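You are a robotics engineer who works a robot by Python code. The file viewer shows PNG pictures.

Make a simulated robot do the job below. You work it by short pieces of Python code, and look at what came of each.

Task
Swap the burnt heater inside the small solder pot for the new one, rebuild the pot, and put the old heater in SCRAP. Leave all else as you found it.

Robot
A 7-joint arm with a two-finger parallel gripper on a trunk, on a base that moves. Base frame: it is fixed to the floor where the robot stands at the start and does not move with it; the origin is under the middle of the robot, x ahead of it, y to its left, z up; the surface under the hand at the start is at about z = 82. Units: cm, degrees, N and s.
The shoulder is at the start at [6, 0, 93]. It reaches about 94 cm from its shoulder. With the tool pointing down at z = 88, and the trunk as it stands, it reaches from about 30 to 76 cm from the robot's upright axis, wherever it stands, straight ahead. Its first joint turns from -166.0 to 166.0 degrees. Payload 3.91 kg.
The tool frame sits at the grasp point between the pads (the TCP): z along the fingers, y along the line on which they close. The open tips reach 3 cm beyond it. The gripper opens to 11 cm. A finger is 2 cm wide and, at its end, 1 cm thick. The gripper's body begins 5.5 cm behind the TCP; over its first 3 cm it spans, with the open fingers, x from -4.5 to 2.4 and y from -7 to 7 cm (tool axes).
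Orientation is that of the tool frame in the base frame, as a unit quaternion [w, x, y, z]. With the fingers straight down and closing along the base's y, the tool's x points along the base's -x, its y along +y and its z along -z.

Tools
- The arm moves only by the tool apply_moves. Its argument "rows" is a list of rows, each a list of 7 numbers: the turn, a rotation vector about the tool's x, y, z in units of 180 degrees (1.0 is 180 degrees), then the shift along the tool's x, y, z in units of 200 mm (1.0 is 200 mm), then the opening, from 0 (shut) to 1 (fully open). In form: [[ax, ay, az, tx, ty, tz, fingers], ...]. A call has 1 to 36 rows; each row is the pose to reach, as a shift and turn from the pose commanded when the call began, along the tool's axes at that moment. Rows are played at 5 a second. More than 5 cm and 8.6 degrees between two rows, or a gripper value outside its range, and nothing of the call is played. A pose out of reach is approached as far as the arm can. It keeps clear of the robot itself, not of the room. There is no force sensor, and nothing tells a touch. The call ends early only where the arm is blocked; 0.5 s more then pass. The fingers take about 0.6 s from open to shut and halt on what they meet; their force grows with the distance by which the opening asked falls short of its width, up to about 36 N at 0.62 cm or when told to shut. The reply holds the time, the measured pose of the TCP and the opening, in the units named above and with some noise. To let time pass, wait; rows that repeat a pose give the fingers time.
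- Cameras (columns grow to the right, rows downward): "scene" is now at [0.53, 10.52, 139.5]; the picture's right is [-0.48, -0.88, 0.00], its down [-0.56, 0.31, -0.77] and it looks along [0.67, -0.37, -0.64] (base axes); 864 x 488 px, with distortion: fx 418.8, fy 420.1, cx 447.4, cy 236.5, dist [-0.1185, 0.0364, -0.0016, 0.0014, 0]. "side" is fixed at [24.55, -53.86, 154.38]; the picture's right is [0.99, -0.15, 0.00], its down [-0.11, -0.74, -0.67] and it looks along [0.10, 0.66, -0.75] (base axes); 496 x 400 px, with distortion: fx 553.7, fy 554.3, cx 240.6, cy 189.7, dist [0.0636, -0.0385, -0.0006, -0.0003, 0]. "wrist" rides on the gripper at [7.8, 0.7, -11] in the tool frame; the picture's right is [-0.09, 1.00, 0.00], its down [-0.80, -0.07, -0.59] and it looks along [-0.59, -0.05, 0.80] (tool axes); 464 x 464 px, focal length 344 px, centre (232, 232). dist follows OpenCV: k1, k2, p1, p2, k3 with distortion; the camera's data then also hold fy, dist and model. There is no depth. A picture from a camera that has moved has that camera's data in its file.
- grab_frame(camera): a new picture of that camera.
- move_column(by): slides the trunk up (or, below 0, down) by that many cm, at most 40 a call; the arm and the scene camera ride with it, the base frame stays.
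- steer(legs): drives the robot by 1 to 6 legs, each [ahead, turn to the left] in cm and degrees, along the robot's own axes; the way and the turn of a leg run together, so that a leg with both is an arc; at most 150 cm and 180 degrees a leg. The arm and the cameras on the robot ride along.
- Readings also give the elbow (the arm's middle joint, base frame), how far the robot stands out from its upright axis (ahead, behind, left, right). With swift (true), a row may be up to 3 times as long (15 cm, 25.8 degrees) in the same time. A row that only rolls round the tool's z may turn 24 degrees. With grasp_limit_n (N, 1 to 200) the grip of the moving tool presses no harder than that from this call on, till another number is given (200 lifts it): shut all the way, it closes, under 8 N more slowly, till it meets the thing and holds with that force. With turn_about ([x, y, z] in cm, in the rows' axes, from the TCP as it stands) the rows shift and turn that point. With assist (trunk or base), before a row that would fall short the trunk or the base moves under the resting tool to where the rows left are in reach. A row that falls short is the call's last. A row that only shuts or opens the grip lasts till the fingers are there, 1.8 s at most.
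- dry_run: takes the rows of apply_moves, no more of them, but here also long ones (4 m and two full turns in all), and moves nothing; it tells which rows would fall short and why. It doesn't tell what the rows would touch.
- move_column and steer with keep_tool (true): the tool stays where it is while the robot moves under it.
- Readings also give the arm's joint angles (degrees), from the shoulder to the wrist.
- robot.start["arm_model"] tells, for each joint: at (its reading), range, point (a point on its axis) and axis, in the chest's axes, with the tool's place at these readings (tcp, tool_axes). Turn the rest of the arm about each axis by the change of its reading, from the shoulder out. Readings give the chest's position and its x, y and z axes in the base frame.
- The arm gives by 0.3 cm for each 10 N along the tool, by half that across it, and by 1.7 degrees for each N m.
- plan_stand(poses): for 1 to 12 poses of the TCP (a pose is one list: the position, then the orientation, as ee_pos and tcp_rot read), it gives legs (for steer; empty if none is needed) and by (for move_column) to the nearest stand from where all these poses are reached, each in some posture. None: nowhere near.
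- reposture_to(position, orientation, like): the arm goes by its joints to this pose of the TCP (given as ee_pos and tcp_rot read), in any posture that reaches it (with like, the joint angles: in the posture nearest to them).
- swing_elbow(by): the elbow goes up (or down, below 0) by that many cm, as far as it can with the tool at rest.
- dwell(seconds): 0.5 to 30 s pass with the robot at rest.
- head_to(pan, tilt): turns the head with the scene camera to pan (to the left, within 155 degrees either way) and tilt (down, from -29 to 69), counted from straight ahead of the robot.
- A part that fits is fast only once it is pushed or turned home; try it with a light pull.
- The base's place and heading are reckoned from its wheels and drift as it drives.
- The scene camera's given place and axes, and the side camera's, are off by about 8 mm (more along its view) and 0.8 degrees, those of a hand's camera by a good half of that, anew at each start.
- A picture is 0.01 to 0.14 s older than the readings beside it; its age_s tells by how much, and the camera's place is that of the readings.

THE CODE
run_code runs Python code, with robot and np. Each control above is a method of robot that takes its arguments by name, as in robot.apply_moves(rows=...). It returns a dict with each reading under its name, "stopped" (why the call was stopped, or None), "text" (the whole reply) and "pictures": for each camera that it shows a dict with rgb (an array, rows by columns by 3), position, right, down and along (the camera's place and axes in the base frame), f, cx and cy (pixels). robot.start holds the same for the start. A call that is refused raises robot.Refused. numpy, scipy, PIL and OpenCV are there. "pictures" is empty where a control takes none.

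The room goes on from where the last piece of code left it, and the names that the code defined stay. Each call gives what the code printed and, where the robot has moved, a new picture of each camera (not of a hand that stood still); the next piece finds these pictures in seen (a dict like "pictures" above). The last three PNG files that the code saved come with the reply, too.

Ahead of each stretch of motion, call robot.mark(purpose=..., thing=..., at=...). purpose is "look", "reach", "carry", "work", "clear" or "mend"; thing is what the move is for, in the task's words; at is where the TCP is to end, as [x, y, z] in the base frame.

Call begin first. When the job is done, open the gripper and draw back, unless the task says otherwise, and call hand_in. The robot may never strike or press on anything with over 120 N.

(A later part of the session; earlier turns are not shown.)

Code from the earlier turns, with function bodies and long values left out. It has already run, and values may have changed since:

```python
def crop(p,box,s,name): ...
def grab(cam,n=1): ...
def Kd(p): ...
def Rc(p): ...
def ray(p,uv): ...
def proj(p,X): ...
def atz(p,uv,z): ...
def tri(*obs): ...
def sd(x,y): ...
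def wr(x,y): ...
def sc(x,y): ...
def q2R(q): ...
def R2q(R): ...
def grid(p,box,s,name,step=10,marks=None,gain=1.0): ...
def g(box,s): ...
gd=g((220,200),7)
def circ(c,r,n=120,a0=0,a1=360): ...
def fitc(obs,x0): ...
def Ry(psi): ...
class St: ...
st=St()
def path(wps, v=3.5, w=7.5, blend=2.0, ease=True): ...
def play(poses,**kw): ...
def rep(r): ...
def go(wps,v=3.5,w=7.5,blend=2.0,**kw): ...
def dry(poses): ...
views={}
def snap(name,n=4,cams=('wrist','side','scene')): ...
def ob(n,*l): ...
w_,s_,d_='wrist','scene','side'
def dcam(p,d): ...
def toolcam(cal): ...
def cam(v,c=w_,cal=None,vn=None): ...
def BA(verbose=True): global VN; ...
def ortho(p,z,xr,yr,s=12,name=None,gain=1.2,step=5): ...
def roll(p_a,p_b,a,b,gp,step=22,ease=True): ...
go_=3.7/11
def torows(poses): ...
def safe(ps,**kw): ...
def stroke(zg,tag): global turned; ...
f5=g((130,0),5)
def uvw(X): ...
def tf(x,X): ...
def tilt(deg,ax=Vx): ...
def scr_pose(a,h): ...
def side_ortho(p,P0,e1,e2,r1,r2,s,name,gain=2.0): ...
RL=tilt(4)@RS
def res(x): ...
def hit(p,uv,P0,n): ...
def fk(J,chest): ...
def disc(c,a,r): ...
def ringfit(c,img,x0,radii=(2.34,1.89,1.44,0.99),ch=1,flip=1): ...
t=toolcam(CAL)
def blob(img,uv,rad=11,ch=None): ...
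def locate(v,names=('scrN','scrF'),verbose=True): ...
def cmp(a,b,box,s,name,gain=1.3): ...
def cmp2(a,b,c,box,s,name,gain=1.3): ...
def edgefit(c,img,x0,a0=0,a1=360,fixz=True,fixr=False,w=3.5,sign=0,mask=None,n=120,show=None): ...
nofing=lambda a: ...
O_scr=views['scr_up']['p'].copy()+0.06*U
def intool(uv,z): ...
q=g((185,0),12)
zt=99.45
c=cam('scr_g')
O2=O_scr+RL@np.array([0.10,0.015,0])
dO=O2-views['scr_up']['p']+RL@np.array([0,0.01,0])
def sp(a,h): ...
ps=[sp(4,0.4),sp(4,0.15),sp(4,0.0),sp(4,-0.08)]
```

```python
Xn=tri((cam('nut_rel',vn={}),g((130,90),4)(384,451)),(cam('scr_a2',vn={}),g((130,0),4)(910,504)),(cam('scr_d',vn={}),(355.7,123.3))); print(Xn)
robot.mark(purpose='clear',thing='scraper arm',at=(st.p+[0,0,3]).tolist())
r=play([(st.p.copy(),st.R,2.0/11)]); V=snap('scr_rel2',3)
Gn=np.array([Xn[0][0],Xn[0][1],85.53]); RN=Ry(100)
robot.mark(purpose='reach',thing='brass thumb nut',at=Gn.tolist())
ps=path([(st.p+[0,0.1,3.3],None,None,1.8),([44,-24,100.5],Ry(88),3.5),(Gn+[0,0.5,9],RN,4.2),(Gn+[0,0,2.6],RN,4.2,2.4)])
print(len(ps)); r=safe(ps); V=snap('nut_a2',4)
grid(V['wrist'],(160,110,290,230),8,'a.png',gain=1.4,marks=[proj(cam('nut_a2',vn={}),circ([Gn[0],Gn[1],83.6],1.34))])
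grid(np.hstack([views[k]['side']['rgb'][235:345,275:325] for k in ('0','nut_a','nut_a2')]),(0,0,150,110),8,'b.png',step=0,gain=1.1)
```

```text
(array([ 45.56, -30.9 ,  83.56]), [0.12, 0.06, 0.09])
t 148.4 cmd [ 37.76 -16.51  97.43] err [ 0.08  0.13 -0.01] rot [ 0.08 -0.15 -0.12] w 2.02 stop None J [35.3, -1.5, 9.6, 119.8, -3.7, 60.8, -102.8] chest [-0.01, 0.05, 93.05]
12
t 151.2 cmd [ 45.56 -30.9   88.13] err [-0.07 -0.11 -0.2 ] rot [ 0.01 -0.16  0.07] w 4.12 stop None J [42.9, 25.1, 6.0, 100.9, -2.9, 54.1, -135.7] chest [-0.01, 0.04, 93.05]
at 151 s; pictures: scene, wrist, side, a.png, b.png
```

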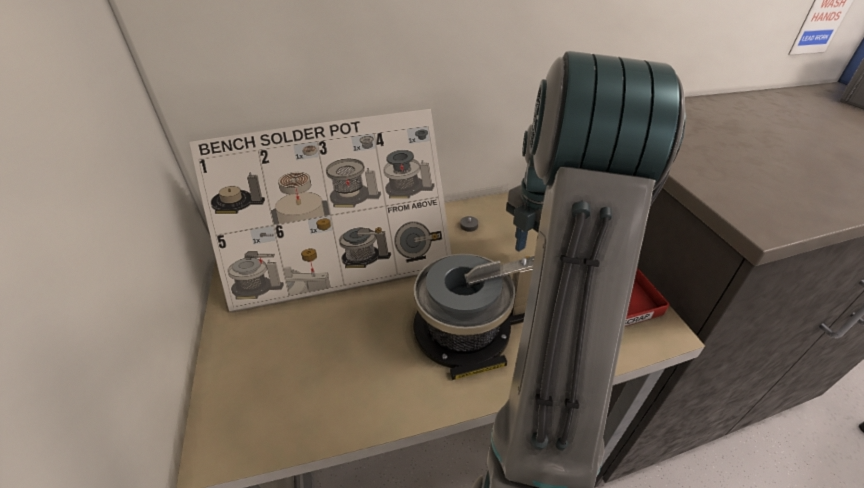

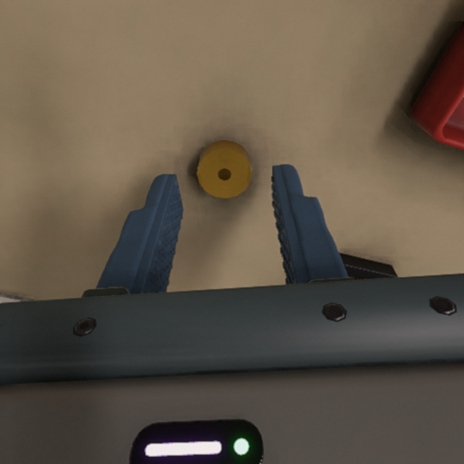

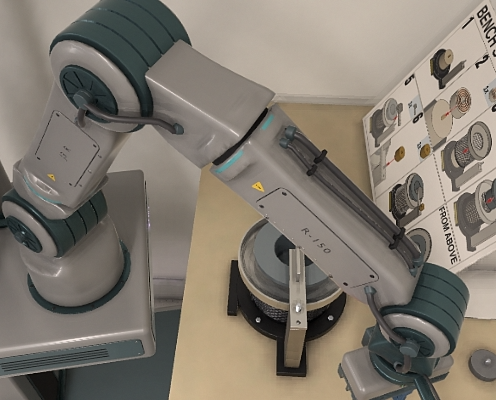

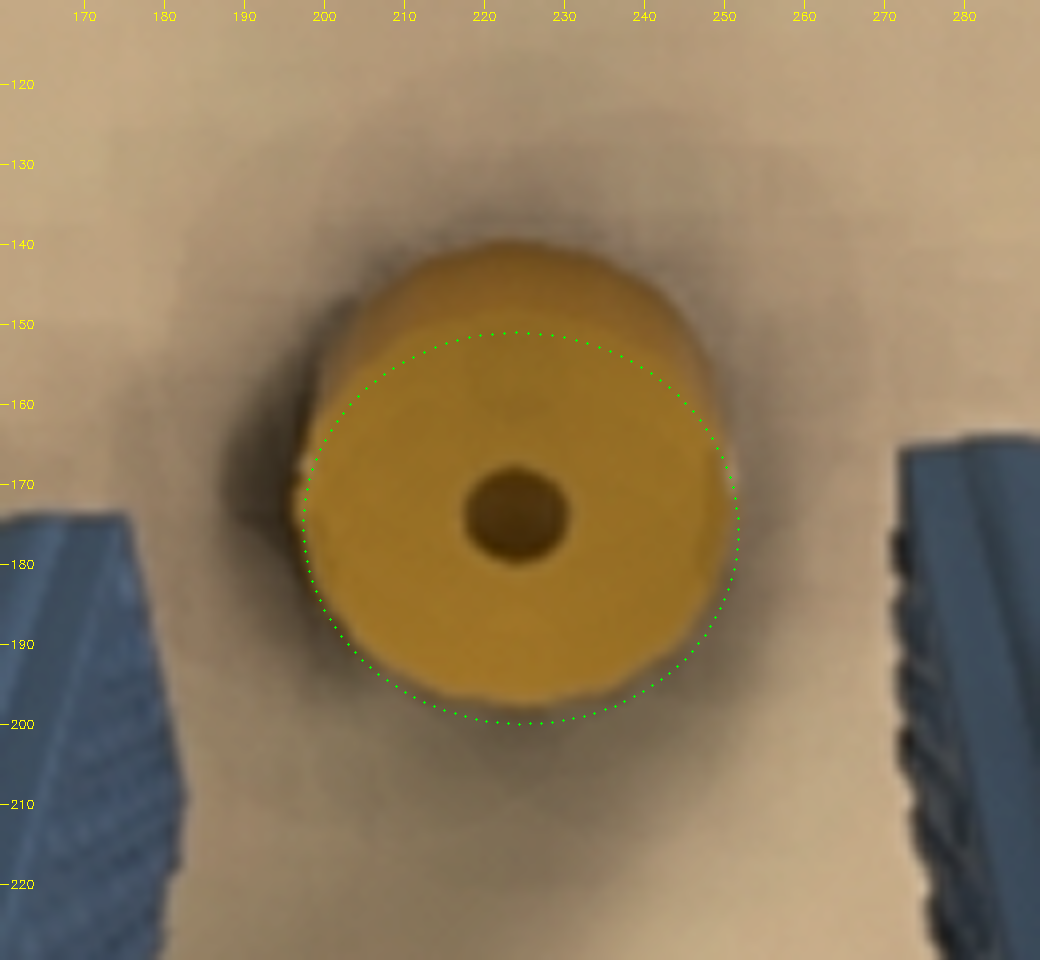

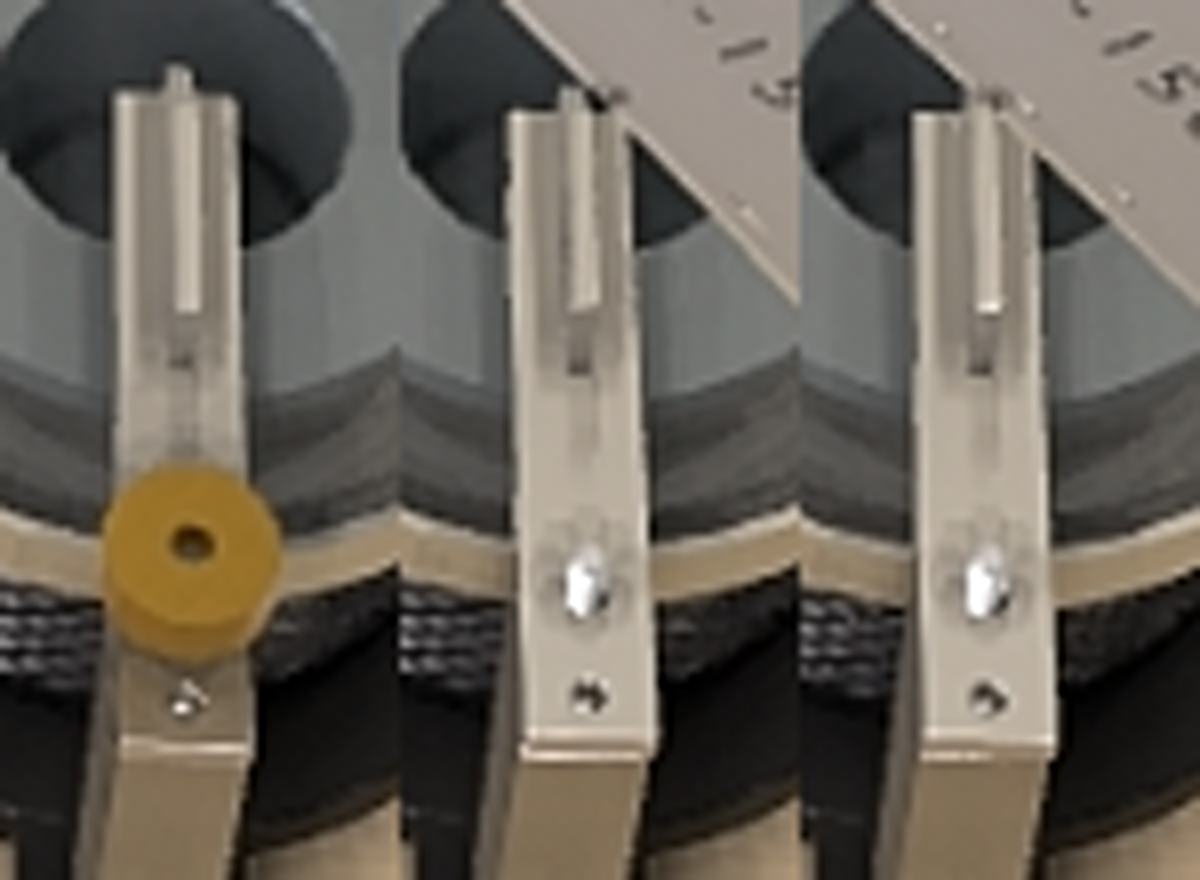

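```python
def hole(v,guess,rad=11):
    a=views[v]['wrist']['rgb'].astype(float)[:,:,0]; x0,y0=int(round(guess[0]))-rad,int(round(guess[1]))-rad; a=a[y0:y0+2*rad+1,x0:x0+2*rad+1]
    lo=np.percentile(a,8); hi=np.percentile(a,65); w=np.clip(((hi-a)/(hi-lo))*2-.5,0,1); yy,xx=np.indices(a.shape)
    return np.array([x0+(xx*w).sum()/w.sum(),y0+(yy*w).sum()/w.sum()])
for v,gs_ in (('s5_0',(225,200)),('nut_d',(225,200))): print(v,hole(v,gs_),intool(hole(v,gs_),1.86))
h=hole('nut_a2',(224,174)); d=intool(h,88.0-83.58); print(h,d)
Gn=st.p+RN@np.array([d[0],d[1],0]); Gn[2]=85.55; print(Gn)
robot.mark(purpose='reach',thing='brass thumb nut',at=Gn.tolist())
r=safe(path([(Gn,RN,3.8,1.4)])+[(Gn,RN,0.0)],grasp_limit_n=30); V=snap('nut_g3',4)
h=hole('nut_g3',(225,200)); print(h,intool(h,1.86))
grid(np.hstack([views[k]['wrist']['rgb'][150:240,180:275] for k in ('nut_d','nut_g3')]),(0,0,190,90),7,'a.png',step=0,gain=1.5)
```

```text
s5_0 [224.88 200.12] [ 0.05 -0.    1.86]
nut_d [225.06 200.5 ] [0.03 0.   1.86]
[224.07 174.01] [ 0.   -0.09  4.42]
[ 45.65 -30.88  85.55]
t 152.9 cmd [ 45.65 -30.88  85.55] err [-0.12  0.05 -0.07] rot [ 0.01 -0.16  0.07] w 2.49 stop None J [42.7, 27.1, 6.0, 102.2, -3.3, 50.7, -135.3] chest [-0.01, 0.05, 93.05]
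[224.98 200.26] [ 0.04 -0.    1.86]
at 153 s; pictures: scene, wrist, side, a.png
```

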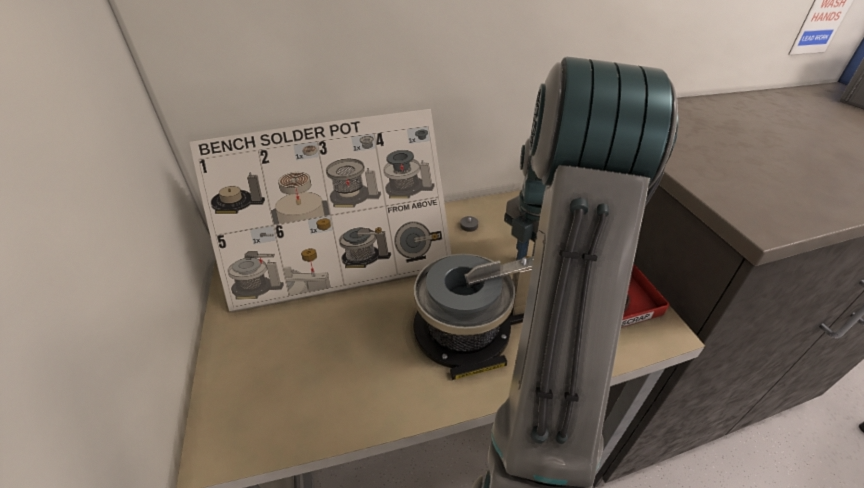

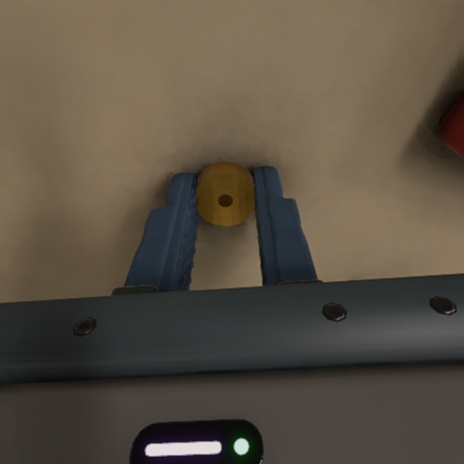

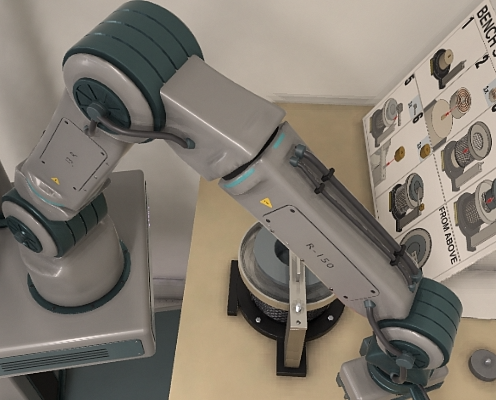

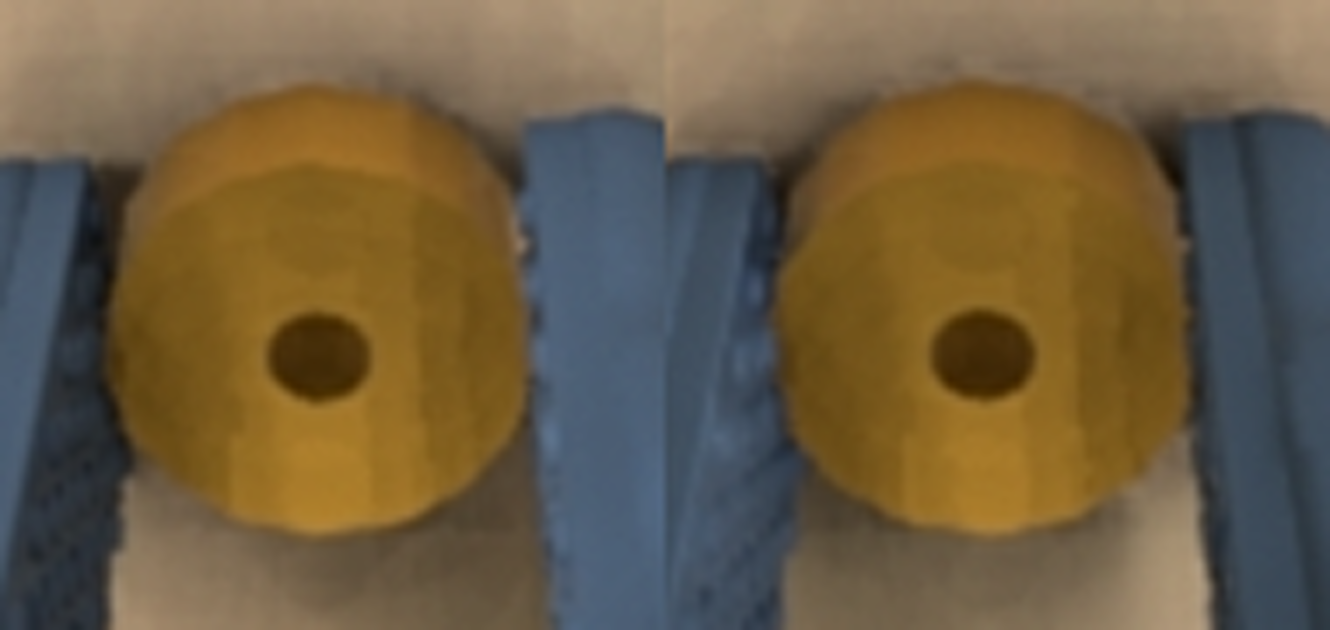

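```python
On=np.array([36.67,-21.83,99.35]); R126=Ry(126.5)
robot.mark(purpose='carry',thing='brass thumb nut',at=On.tolist())
ps=path([(Gn+[0,0,4],None,None,2.2),([44.3,-29.8,99.0],Ry(112),None),([38.3,-23.5,101.5],R126,None),(On+[0,0,1.4],R126,None,2.0),(On,R126,None,1.0)])
print(len(ps)); r=safe(ps); V=snap('nut_o',6)
for v in ('nut_t1','nut_u126','s2_2','s3_2','s4_2','nut_o'): locate(v,('scrF',))
grid(np.hstack([views[k]['wrist']['rgb'][40:240,185:290] for k in ('s4_2','nut_o')]),(0,0,210,200),7,'a.png',step=0,gain=1.5)
```

```text
12
t 155.6 cmd [ 36.67 -21.83  99.35] err [-0.15  0.02 -0.19] rot [ 0.26  0.26 -0.09] w 2.49 stop None J [46.2, 0.7, 10.9, 114.1, -0.2, 65.5, -161.6] chest [-0.0, 0.04, 93.05]
nut_t1 tcp [ 36.75 -21.82  97.6 ] d [-0.02 -0.01 -0.   -0.01  0.02  0.  ] obs [array([123.54, 110.99])] res [ 0.02 -0.  ]
nut_u126 tcp [ 36.65 -21.73  97.96] d [-0.06 -0.03 -0.02 -0.03  0.06  0.  ] obs [array([123.61, 108.01])] res [ 0.06 -0.01]
s2_2 tcp [ 36.65 -21.78  98.22] d [ 0.07 -0.01  0.   -0.   -0.06 -0.02] obs [array([124.58, 107.39])] res [-0.06 -0.03]
s3_2 tcp [ 36.66 -21.81  98.23] d [ 0.    0.05  0.02  0.05 -0.01  0.02] obs [array([124.63, 107.07])] res [-0.03  0.05]
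s4_2 tcp [ 36.66 -21.79  98.26] d [ 0.03 -0.    0.   -0.   -0.02 -0.01] obs [array([124.83, 107.71])] res [-0.02 -0.01]
nut_o tcp [ 36.58 -21.79  99.18] d [ 0.06  0.02  0.02  0.03 -0.07 -0.01] obs [array([126.96, 102.41])] res [-0.07 -0.  ]
at 156 s; pictures: scene, wrist, side, a.png
```

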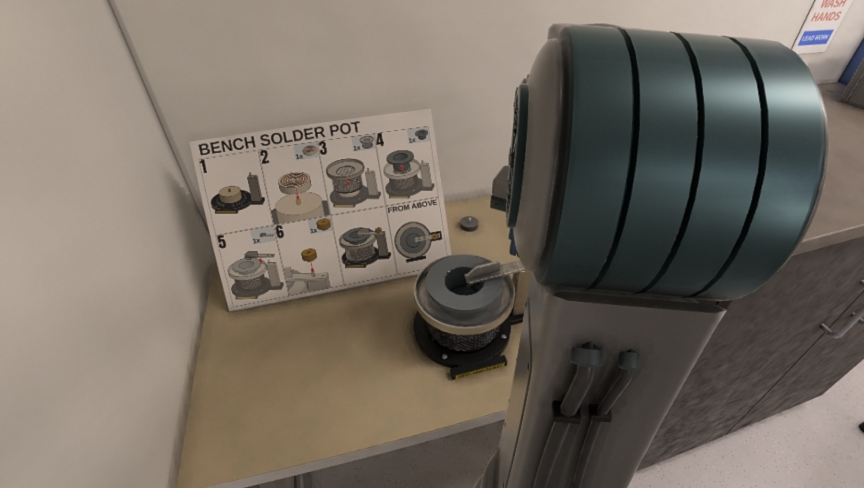

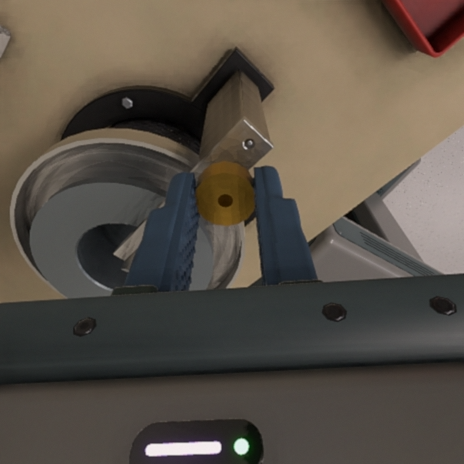

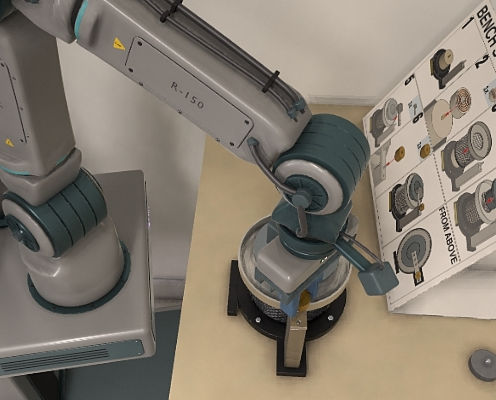

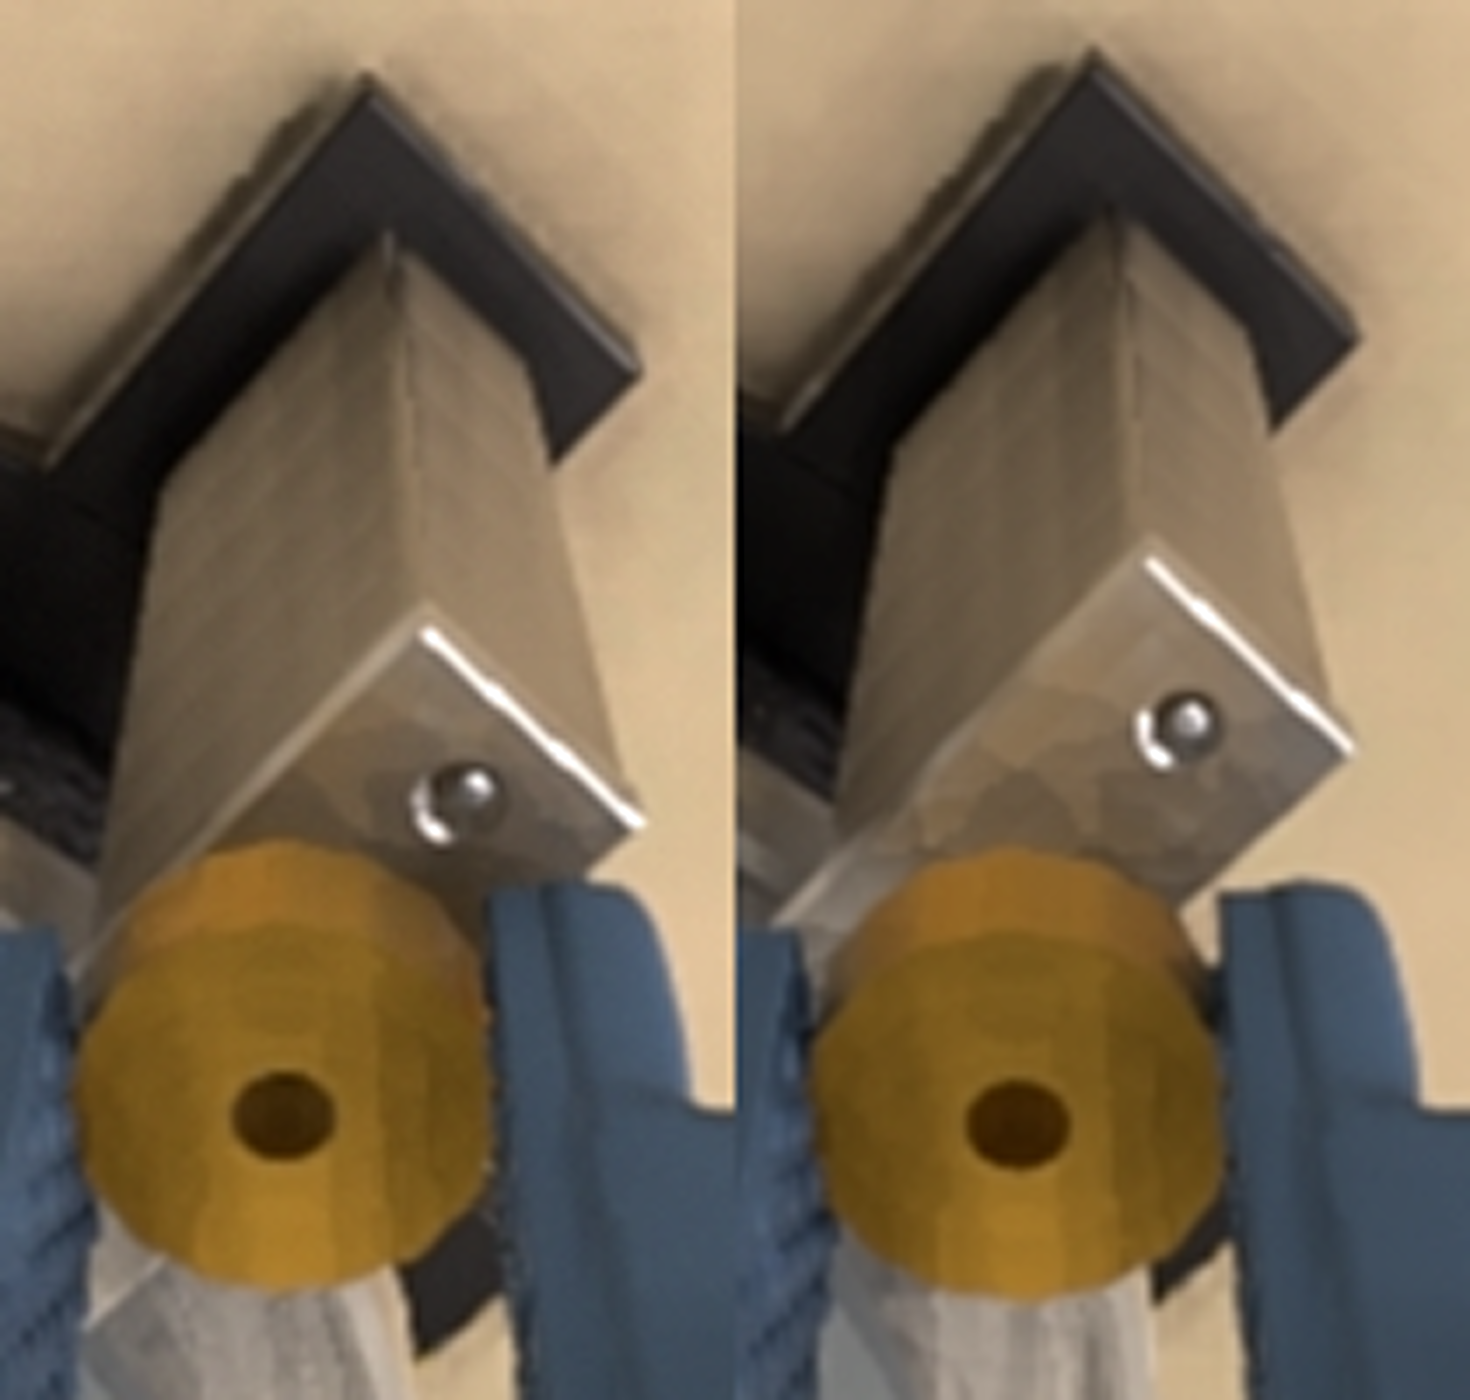

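```python
q=g((185,40),7)
ref=[(478,785,94.35),(427,632,94.62),(643,822,94.62),(365,72,82.2),(641,372,83.2)]; now=[(455,720),(413,560),(618,750),(358,48),(626,338)]
for zn in (99.17,99.22,99.27):
    ds=[intool(q(*b),zn-a[2])[:2]-intool(q(a[0],a[1]),98.24-a[2])[:2] for a,b in zip(ref,now)]; print(zn,np.round(ds,2).tolist())
print('nut in tool ref',intool(hole('s4_2',(225,199)),98.24-(95.9+.46)),'now',intool(hole('nut_o',(225,200)),1.86))
```

```text
99.17 [[0.08, -0.11], [0.14, -0.05], [0.11, -0.07], [0.08, -0.06], [0.11, -0.06]]
99.22 [[0.06, -0.11], [0.12, -0.05], [0.09, -0.07], [0.08, -0.06], [0.1, -0.06]]
99.27 [[0.04, -0.11], [0.11, -0.05], [0.07, -0.06], [0.07, -0.06], [0.08, -0.05]]
nut in tool ref [0.09 0.01 1.88] now [ 0.04 -0.    1.86]
at 156 s; pictures: none, as the robot has not moved
```

```python
A_n=On+[0.10,-0.05,0]; 
robot.mark(purpose='work',thing='brass thumb nut: start it on its stud',at=[A_n[0],A_n[1],98.05])
r=safe([(np.array([A_n[0],A_n[1],z]),R126,0.0) for z in (99.15,98.9,98.6,98.3,98.05)]); V=snap('nut_i',6); locate('nut_i',('scrF',))
cmp('s4_2','nut_i',(110,40,310,250),6,'a.png',1.6)
print(hole('nut_i',(225,200)))
```

```text
t 156.9 cmd [ 36.77 -21.88  98.05] err [-0.08 -0.08  0.07] rot [ 0.1   0.46 -0.14] w 2.49 stop None J [46.0, 1.6, 10.8, 115.1, -0.4, 63.8, -161.3] chest [-0.01, 0.1, 93.11]
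nut_i tcp [ 36.71 -21.82  98.18] d [ 0.02  0.14  0.06  0.14 -0.04  0.05] obs [array([124.15, 107.36])] res [-0.09  0.13]
[225.01 200.32]
at 157 s; pictures: scene, wrist, side, a.png
```

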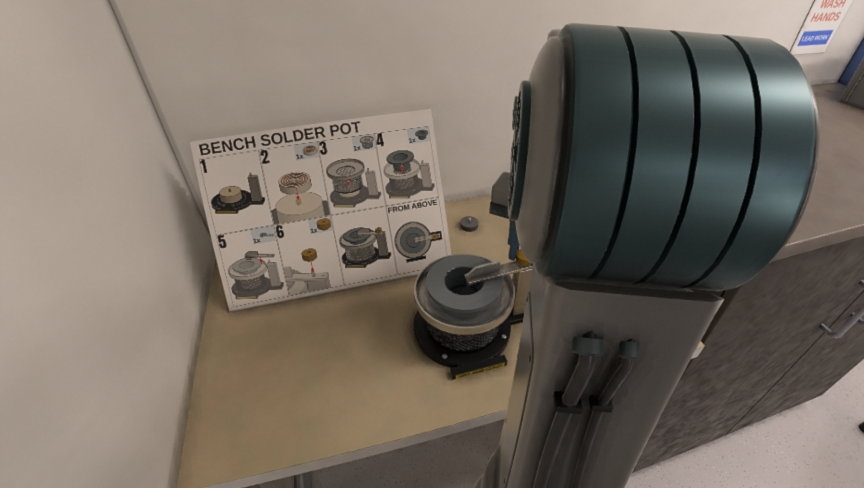

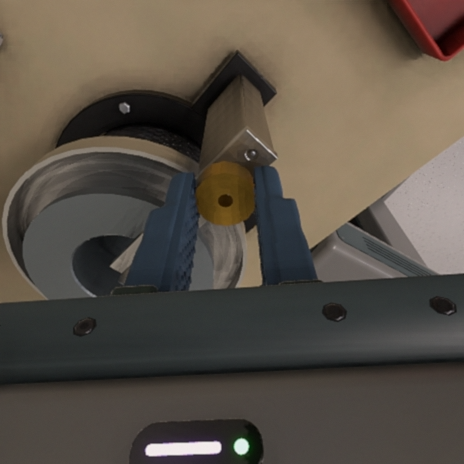

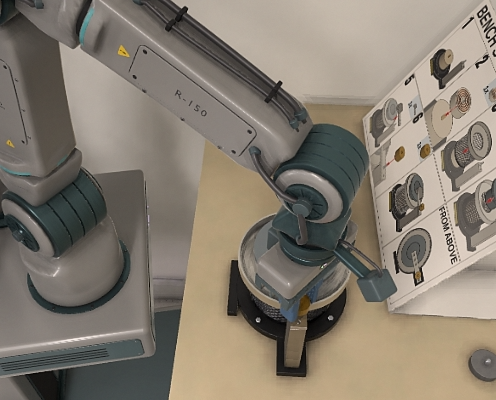

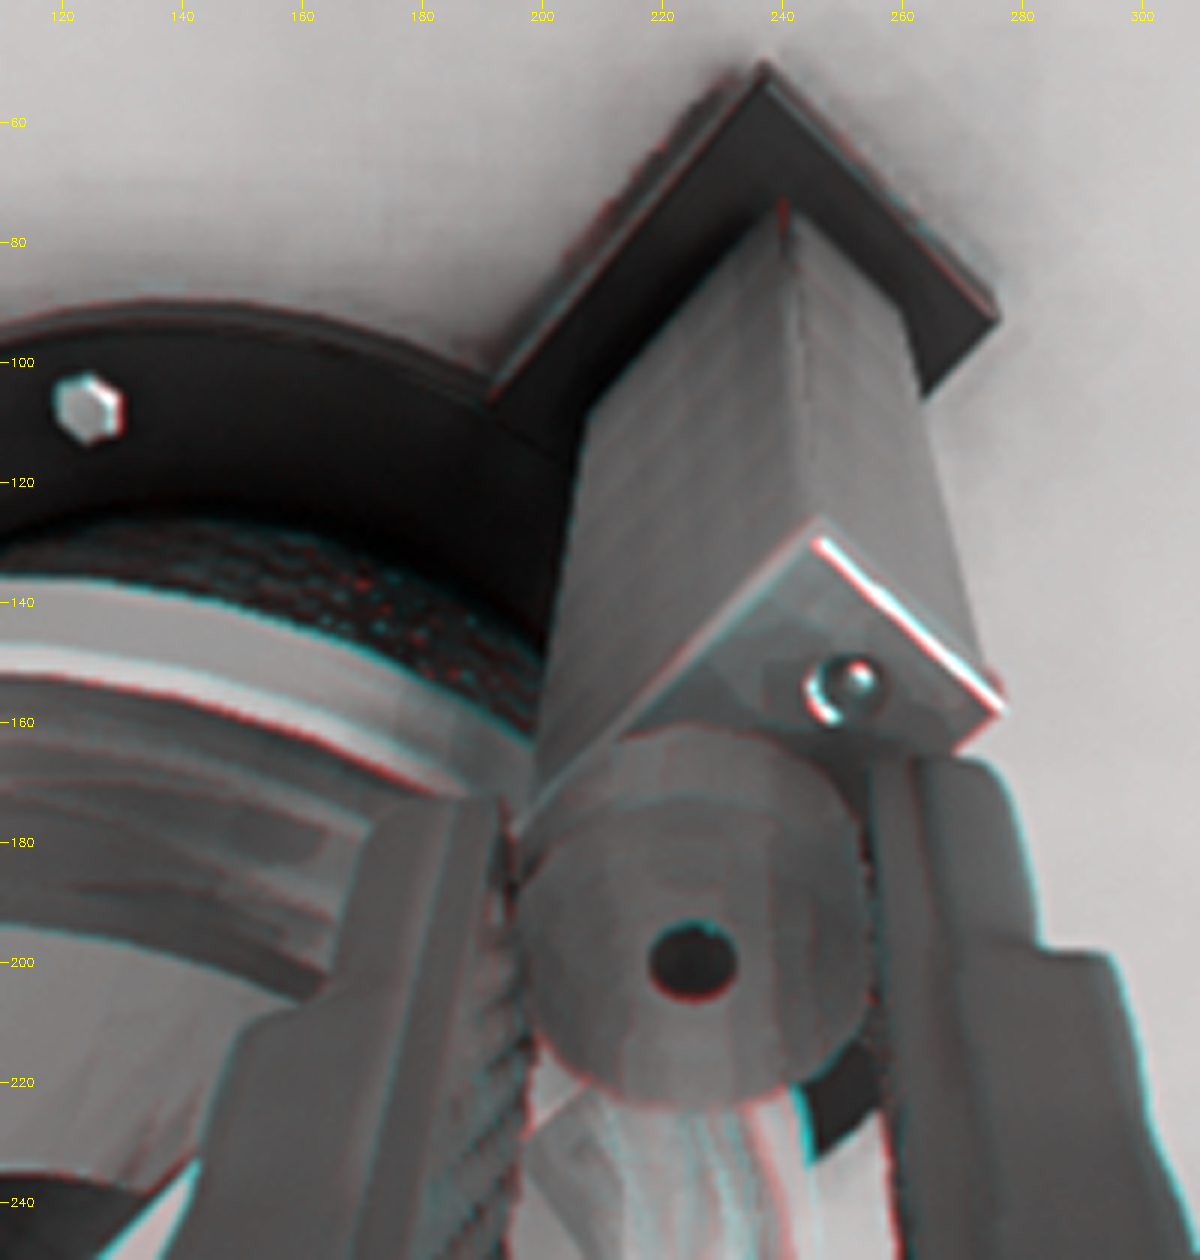

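```python
AX=np.array([36.69,-21.85,0])
robot.mark(purpose='work',thing='brass thumb nut: screw it on',at=(AX+[0,0,97.95]).tolist())
r=safe(roll(st.p.copy()*[0,0,1]+[36.72,-21.86,0],AX+[0,0,97.93],126.5,-191.5,0.0,step=20)); V=snap('t1',4)
r=safe([(AX+[0,0,98.25],Ry(-191.5),0.0),(AX+[0,0,98.55],Ry(-191.5),0.0)]); V=snap('t1p',4)
tight=318
grid(np.hstack([views[k]['wrist']['rgb'][90:240,170:290] for k in ('t1','t1p','s4g')]),(0,0,360,150),4,'a.png',step=0,gain=1.7)
print(hole('t1',(225,200)),hole('t1p',(225,200)),views['s4g']['pm'],hole('s4g',(225,200)))
```

```text
t 160.6 cmd [ 36.69 -21.85  97.93] err [-0.03  0.11  0.07] rot [-0.09  0.24  0.25] w 2.49 stop None J [35.5, 1.4, 0.1, 115.4, -0.2, 63.4, 155.9] chest [0.02, 0.08, 93.1]
t 161.1 cmd [ 36.69 -21.85  98.55] err [-0.02  0.11 -0.55] rot [0.03 0.34 0.25] w 2.49 stop None J [35.5, 1.3, 0.1, 115.4, -0.2, 63.5, 155.9] chest [0.06, 0.04, 92.94]
[225.09 200.08] [225.04 200.05] [ 36.65 -21.8   98.31] [225.13 198.95]
at 161 s; pictures: scene, wrist, side, a.png
```

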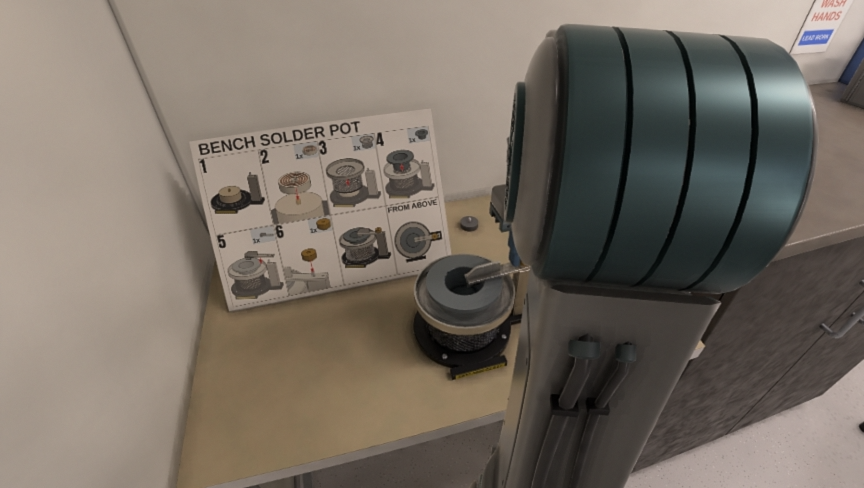

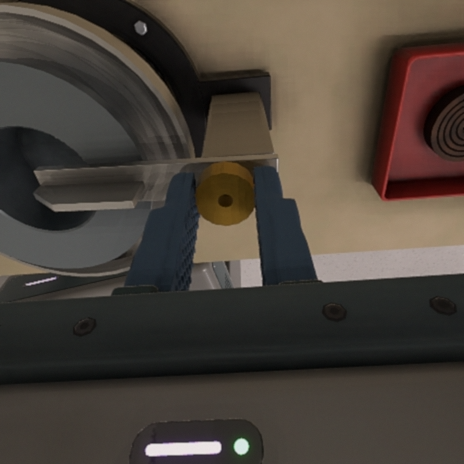

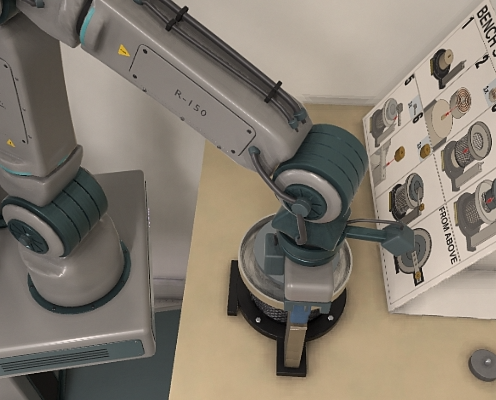

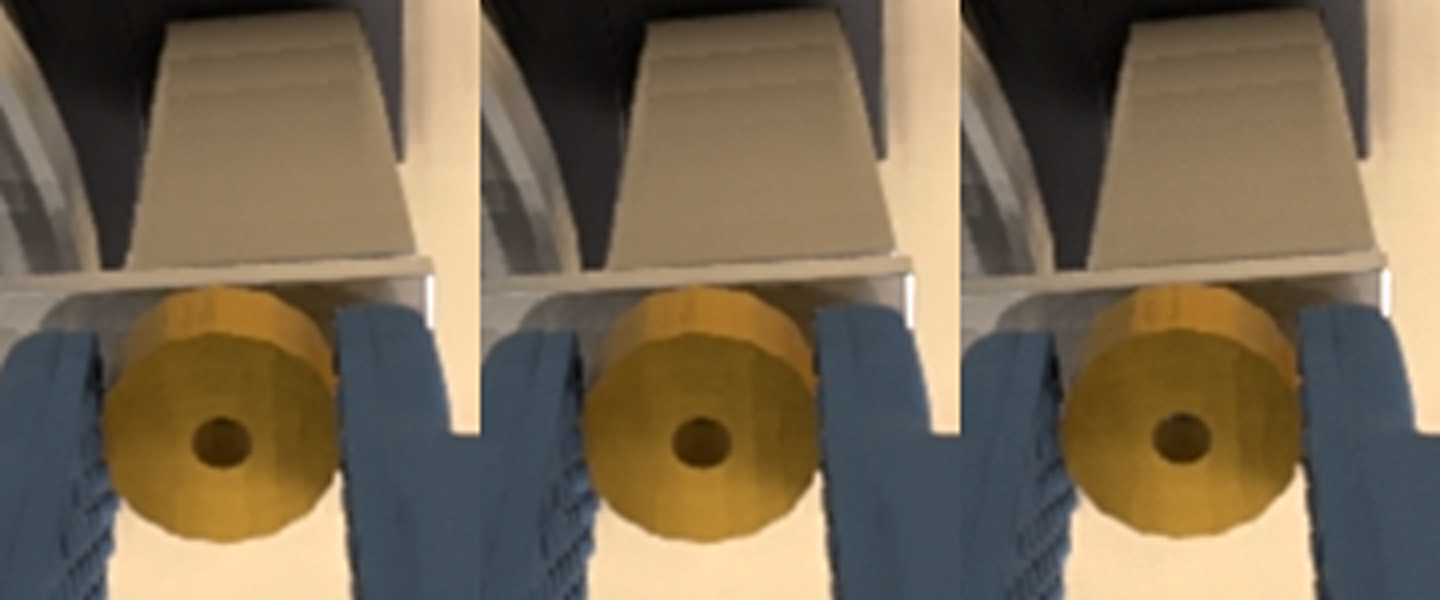

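```python
def tstroke(zg,tag,ends=(-191.5,),start=126.5):
    global tight
    Ng=AX+[0,0,zg]; a0=st.psi
    robot.mark(purpose='work',thing='brass thumb nut: regrip to screw it on',at=Ng.tolist())
    safe([(Ng,Ry(a0),go_)]+roll(Ng,Ng,a0,start,go_)+[(Ng,Ry(start),0.0)]); snap(tag+'g',3); st.psi=start
    for i,b in enumerate(ends): tturn(b,tag+'_%d'%i)
def tturn(b,tag,step=20):
    global tight
    a=st.psi; P1=st.p+[0,0,-0.17*(a-b)/318]
    robot.mark(purpose='work',thing='brass thumb nut: screw it on',at=P1.tolist())
    safe(roll(st.p.copy(),P1,a,b,0.0,step=step)); snap(tag,3); tight+=a-b; st.psi=b; print('tight',tight)
st.psi=-191.5
tstroke(98.12,'t2'); tstroke(98.0,'t3')
grid(np.hstack([views[k]['wrist']['rgb'][120:240,175:285] for k in ('t2g','t2_0','t3g','t3_0')]),(0,0,440,120),3.5,'a.png',step=0,gain=1.7)
```

```text
t 165.6 cmd [ 36.69 -21.85  98.12] err [ 0.01  0.07 -0.17] rot [-0.05 -0.1   0.37] w 2.56 stop None J [35.6, 1.3, 0.1, 115.5, -0.1, 63.0, -162.2] chest [0.02, 0.07, 92.98]
t 169.5 cmd [ 36.69 -21.85  97.95] err [-0.09 -0.01 -0.07] rot [ 0.1  -0.13 -0.21] w 2.53 stop None J [27.5, 1.5, -8.3, 115.4, 0.5, 63.1, 155.8] chest [0.03, 0.09, 92.98]
tight 636.0
t 174.2 cmd [ 36.69 -21.85  98.  ] err [ 0.03 -0.11 -0.04] rot [-0.05  0.15  0.27] w 2.6 stop None J [29.8, 1.6, -5.7, 115.4, 0.0, 63.1, -162.2] chest [0.03, 0.06, 92.98]
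t 178.1 cmd [ 36.69 -21.85  97.83] err [0.05 0.05 0.  ] rot [ 0.09 -0.24 -0.09] w 2.59 stop None J [22.4, 1.5, -13.3, 115.7, 0.6, 62.7, 155.7] chest [0.04, 0.07, 92.98]
tight 954.0
at 178 s; pictures: scene, wrist, side, a.png
```

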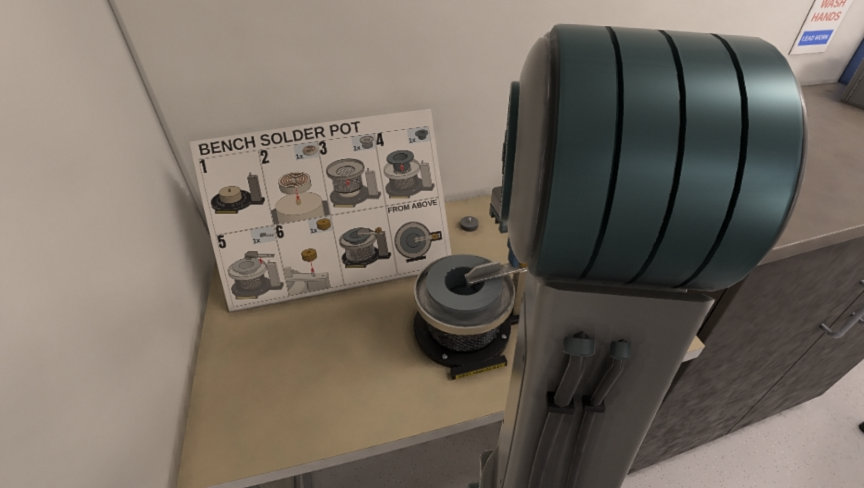

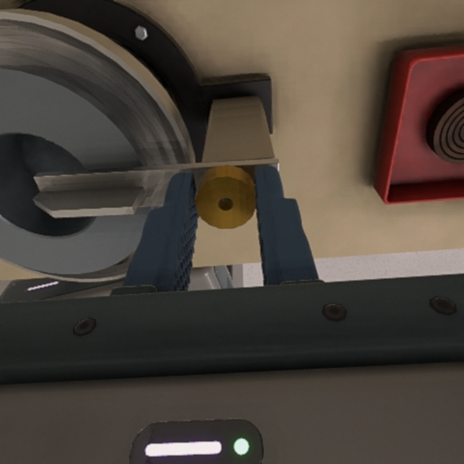

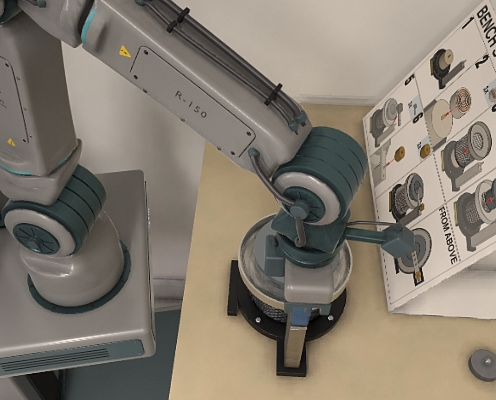

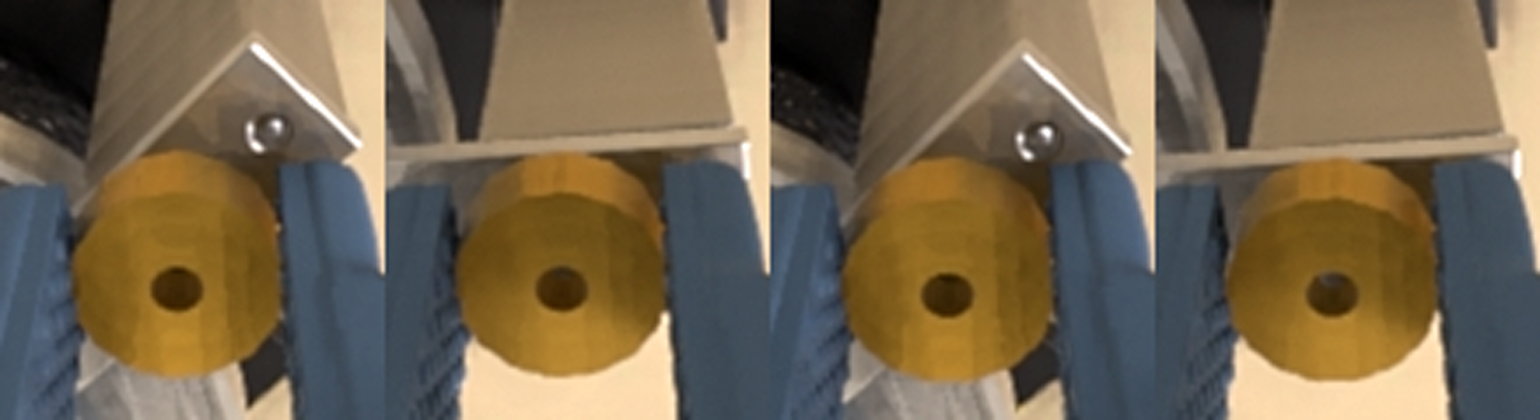

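```python
tstroke(97.97,'t4',ends=(-56.5,-191.5))
grid(np.hstack([views[k]['wrist']['rgb'][140:240,180:280] for k in ('t4g','t4_0','t4_1','nut_g2')]),(0,0,400,100),3.8,'a.png',step=0,gain=1.8)
grid(np.vstack([views[k]['wrist']['rgb'][130:240,10:300] for k in ('t4_1','nut_g2')]),(0,0,290,220),5,'b.png',step=0,gain=1.8)
```

```text
t 182.5 cmd [ 36.69 -21.85  97.97] err [ 0.09 -0.03 -0.18] rot [ 0.1  -0.05 -0.25] w 2.61 stop None J [26.1, 1.5, -9.5, 115.7, 0.3, 62.9, -162.1] chest [0.02, 0.07, 92.97]
t 185.2 cmd [ 36.69 -21.85  97.87] err [ 0.07  0.   -0.13] rot [ 0.    0.   -0.06] w 2.61 stop None J [22.4, 1.6, -13.3, 115.6, 0.4, 63.0, 20.8] chest [0.01, 0.09, 92.98]
tight 1137.0
t 187.1 cmd [ 36.69 -21.85  97.8 ] err [-0.02 -0.03 -0.03] rot [ 0.09 -0.24 -0.32] w 2.61 stop None J [19.6, 1.5, -16.3, 115.8, 0.7, 62.6, 155.6] chest [0.03, 0.08, 92.98]
tight 1272.0
at 187 s; pictures: scene, wrist, side, a.png, b.png
```

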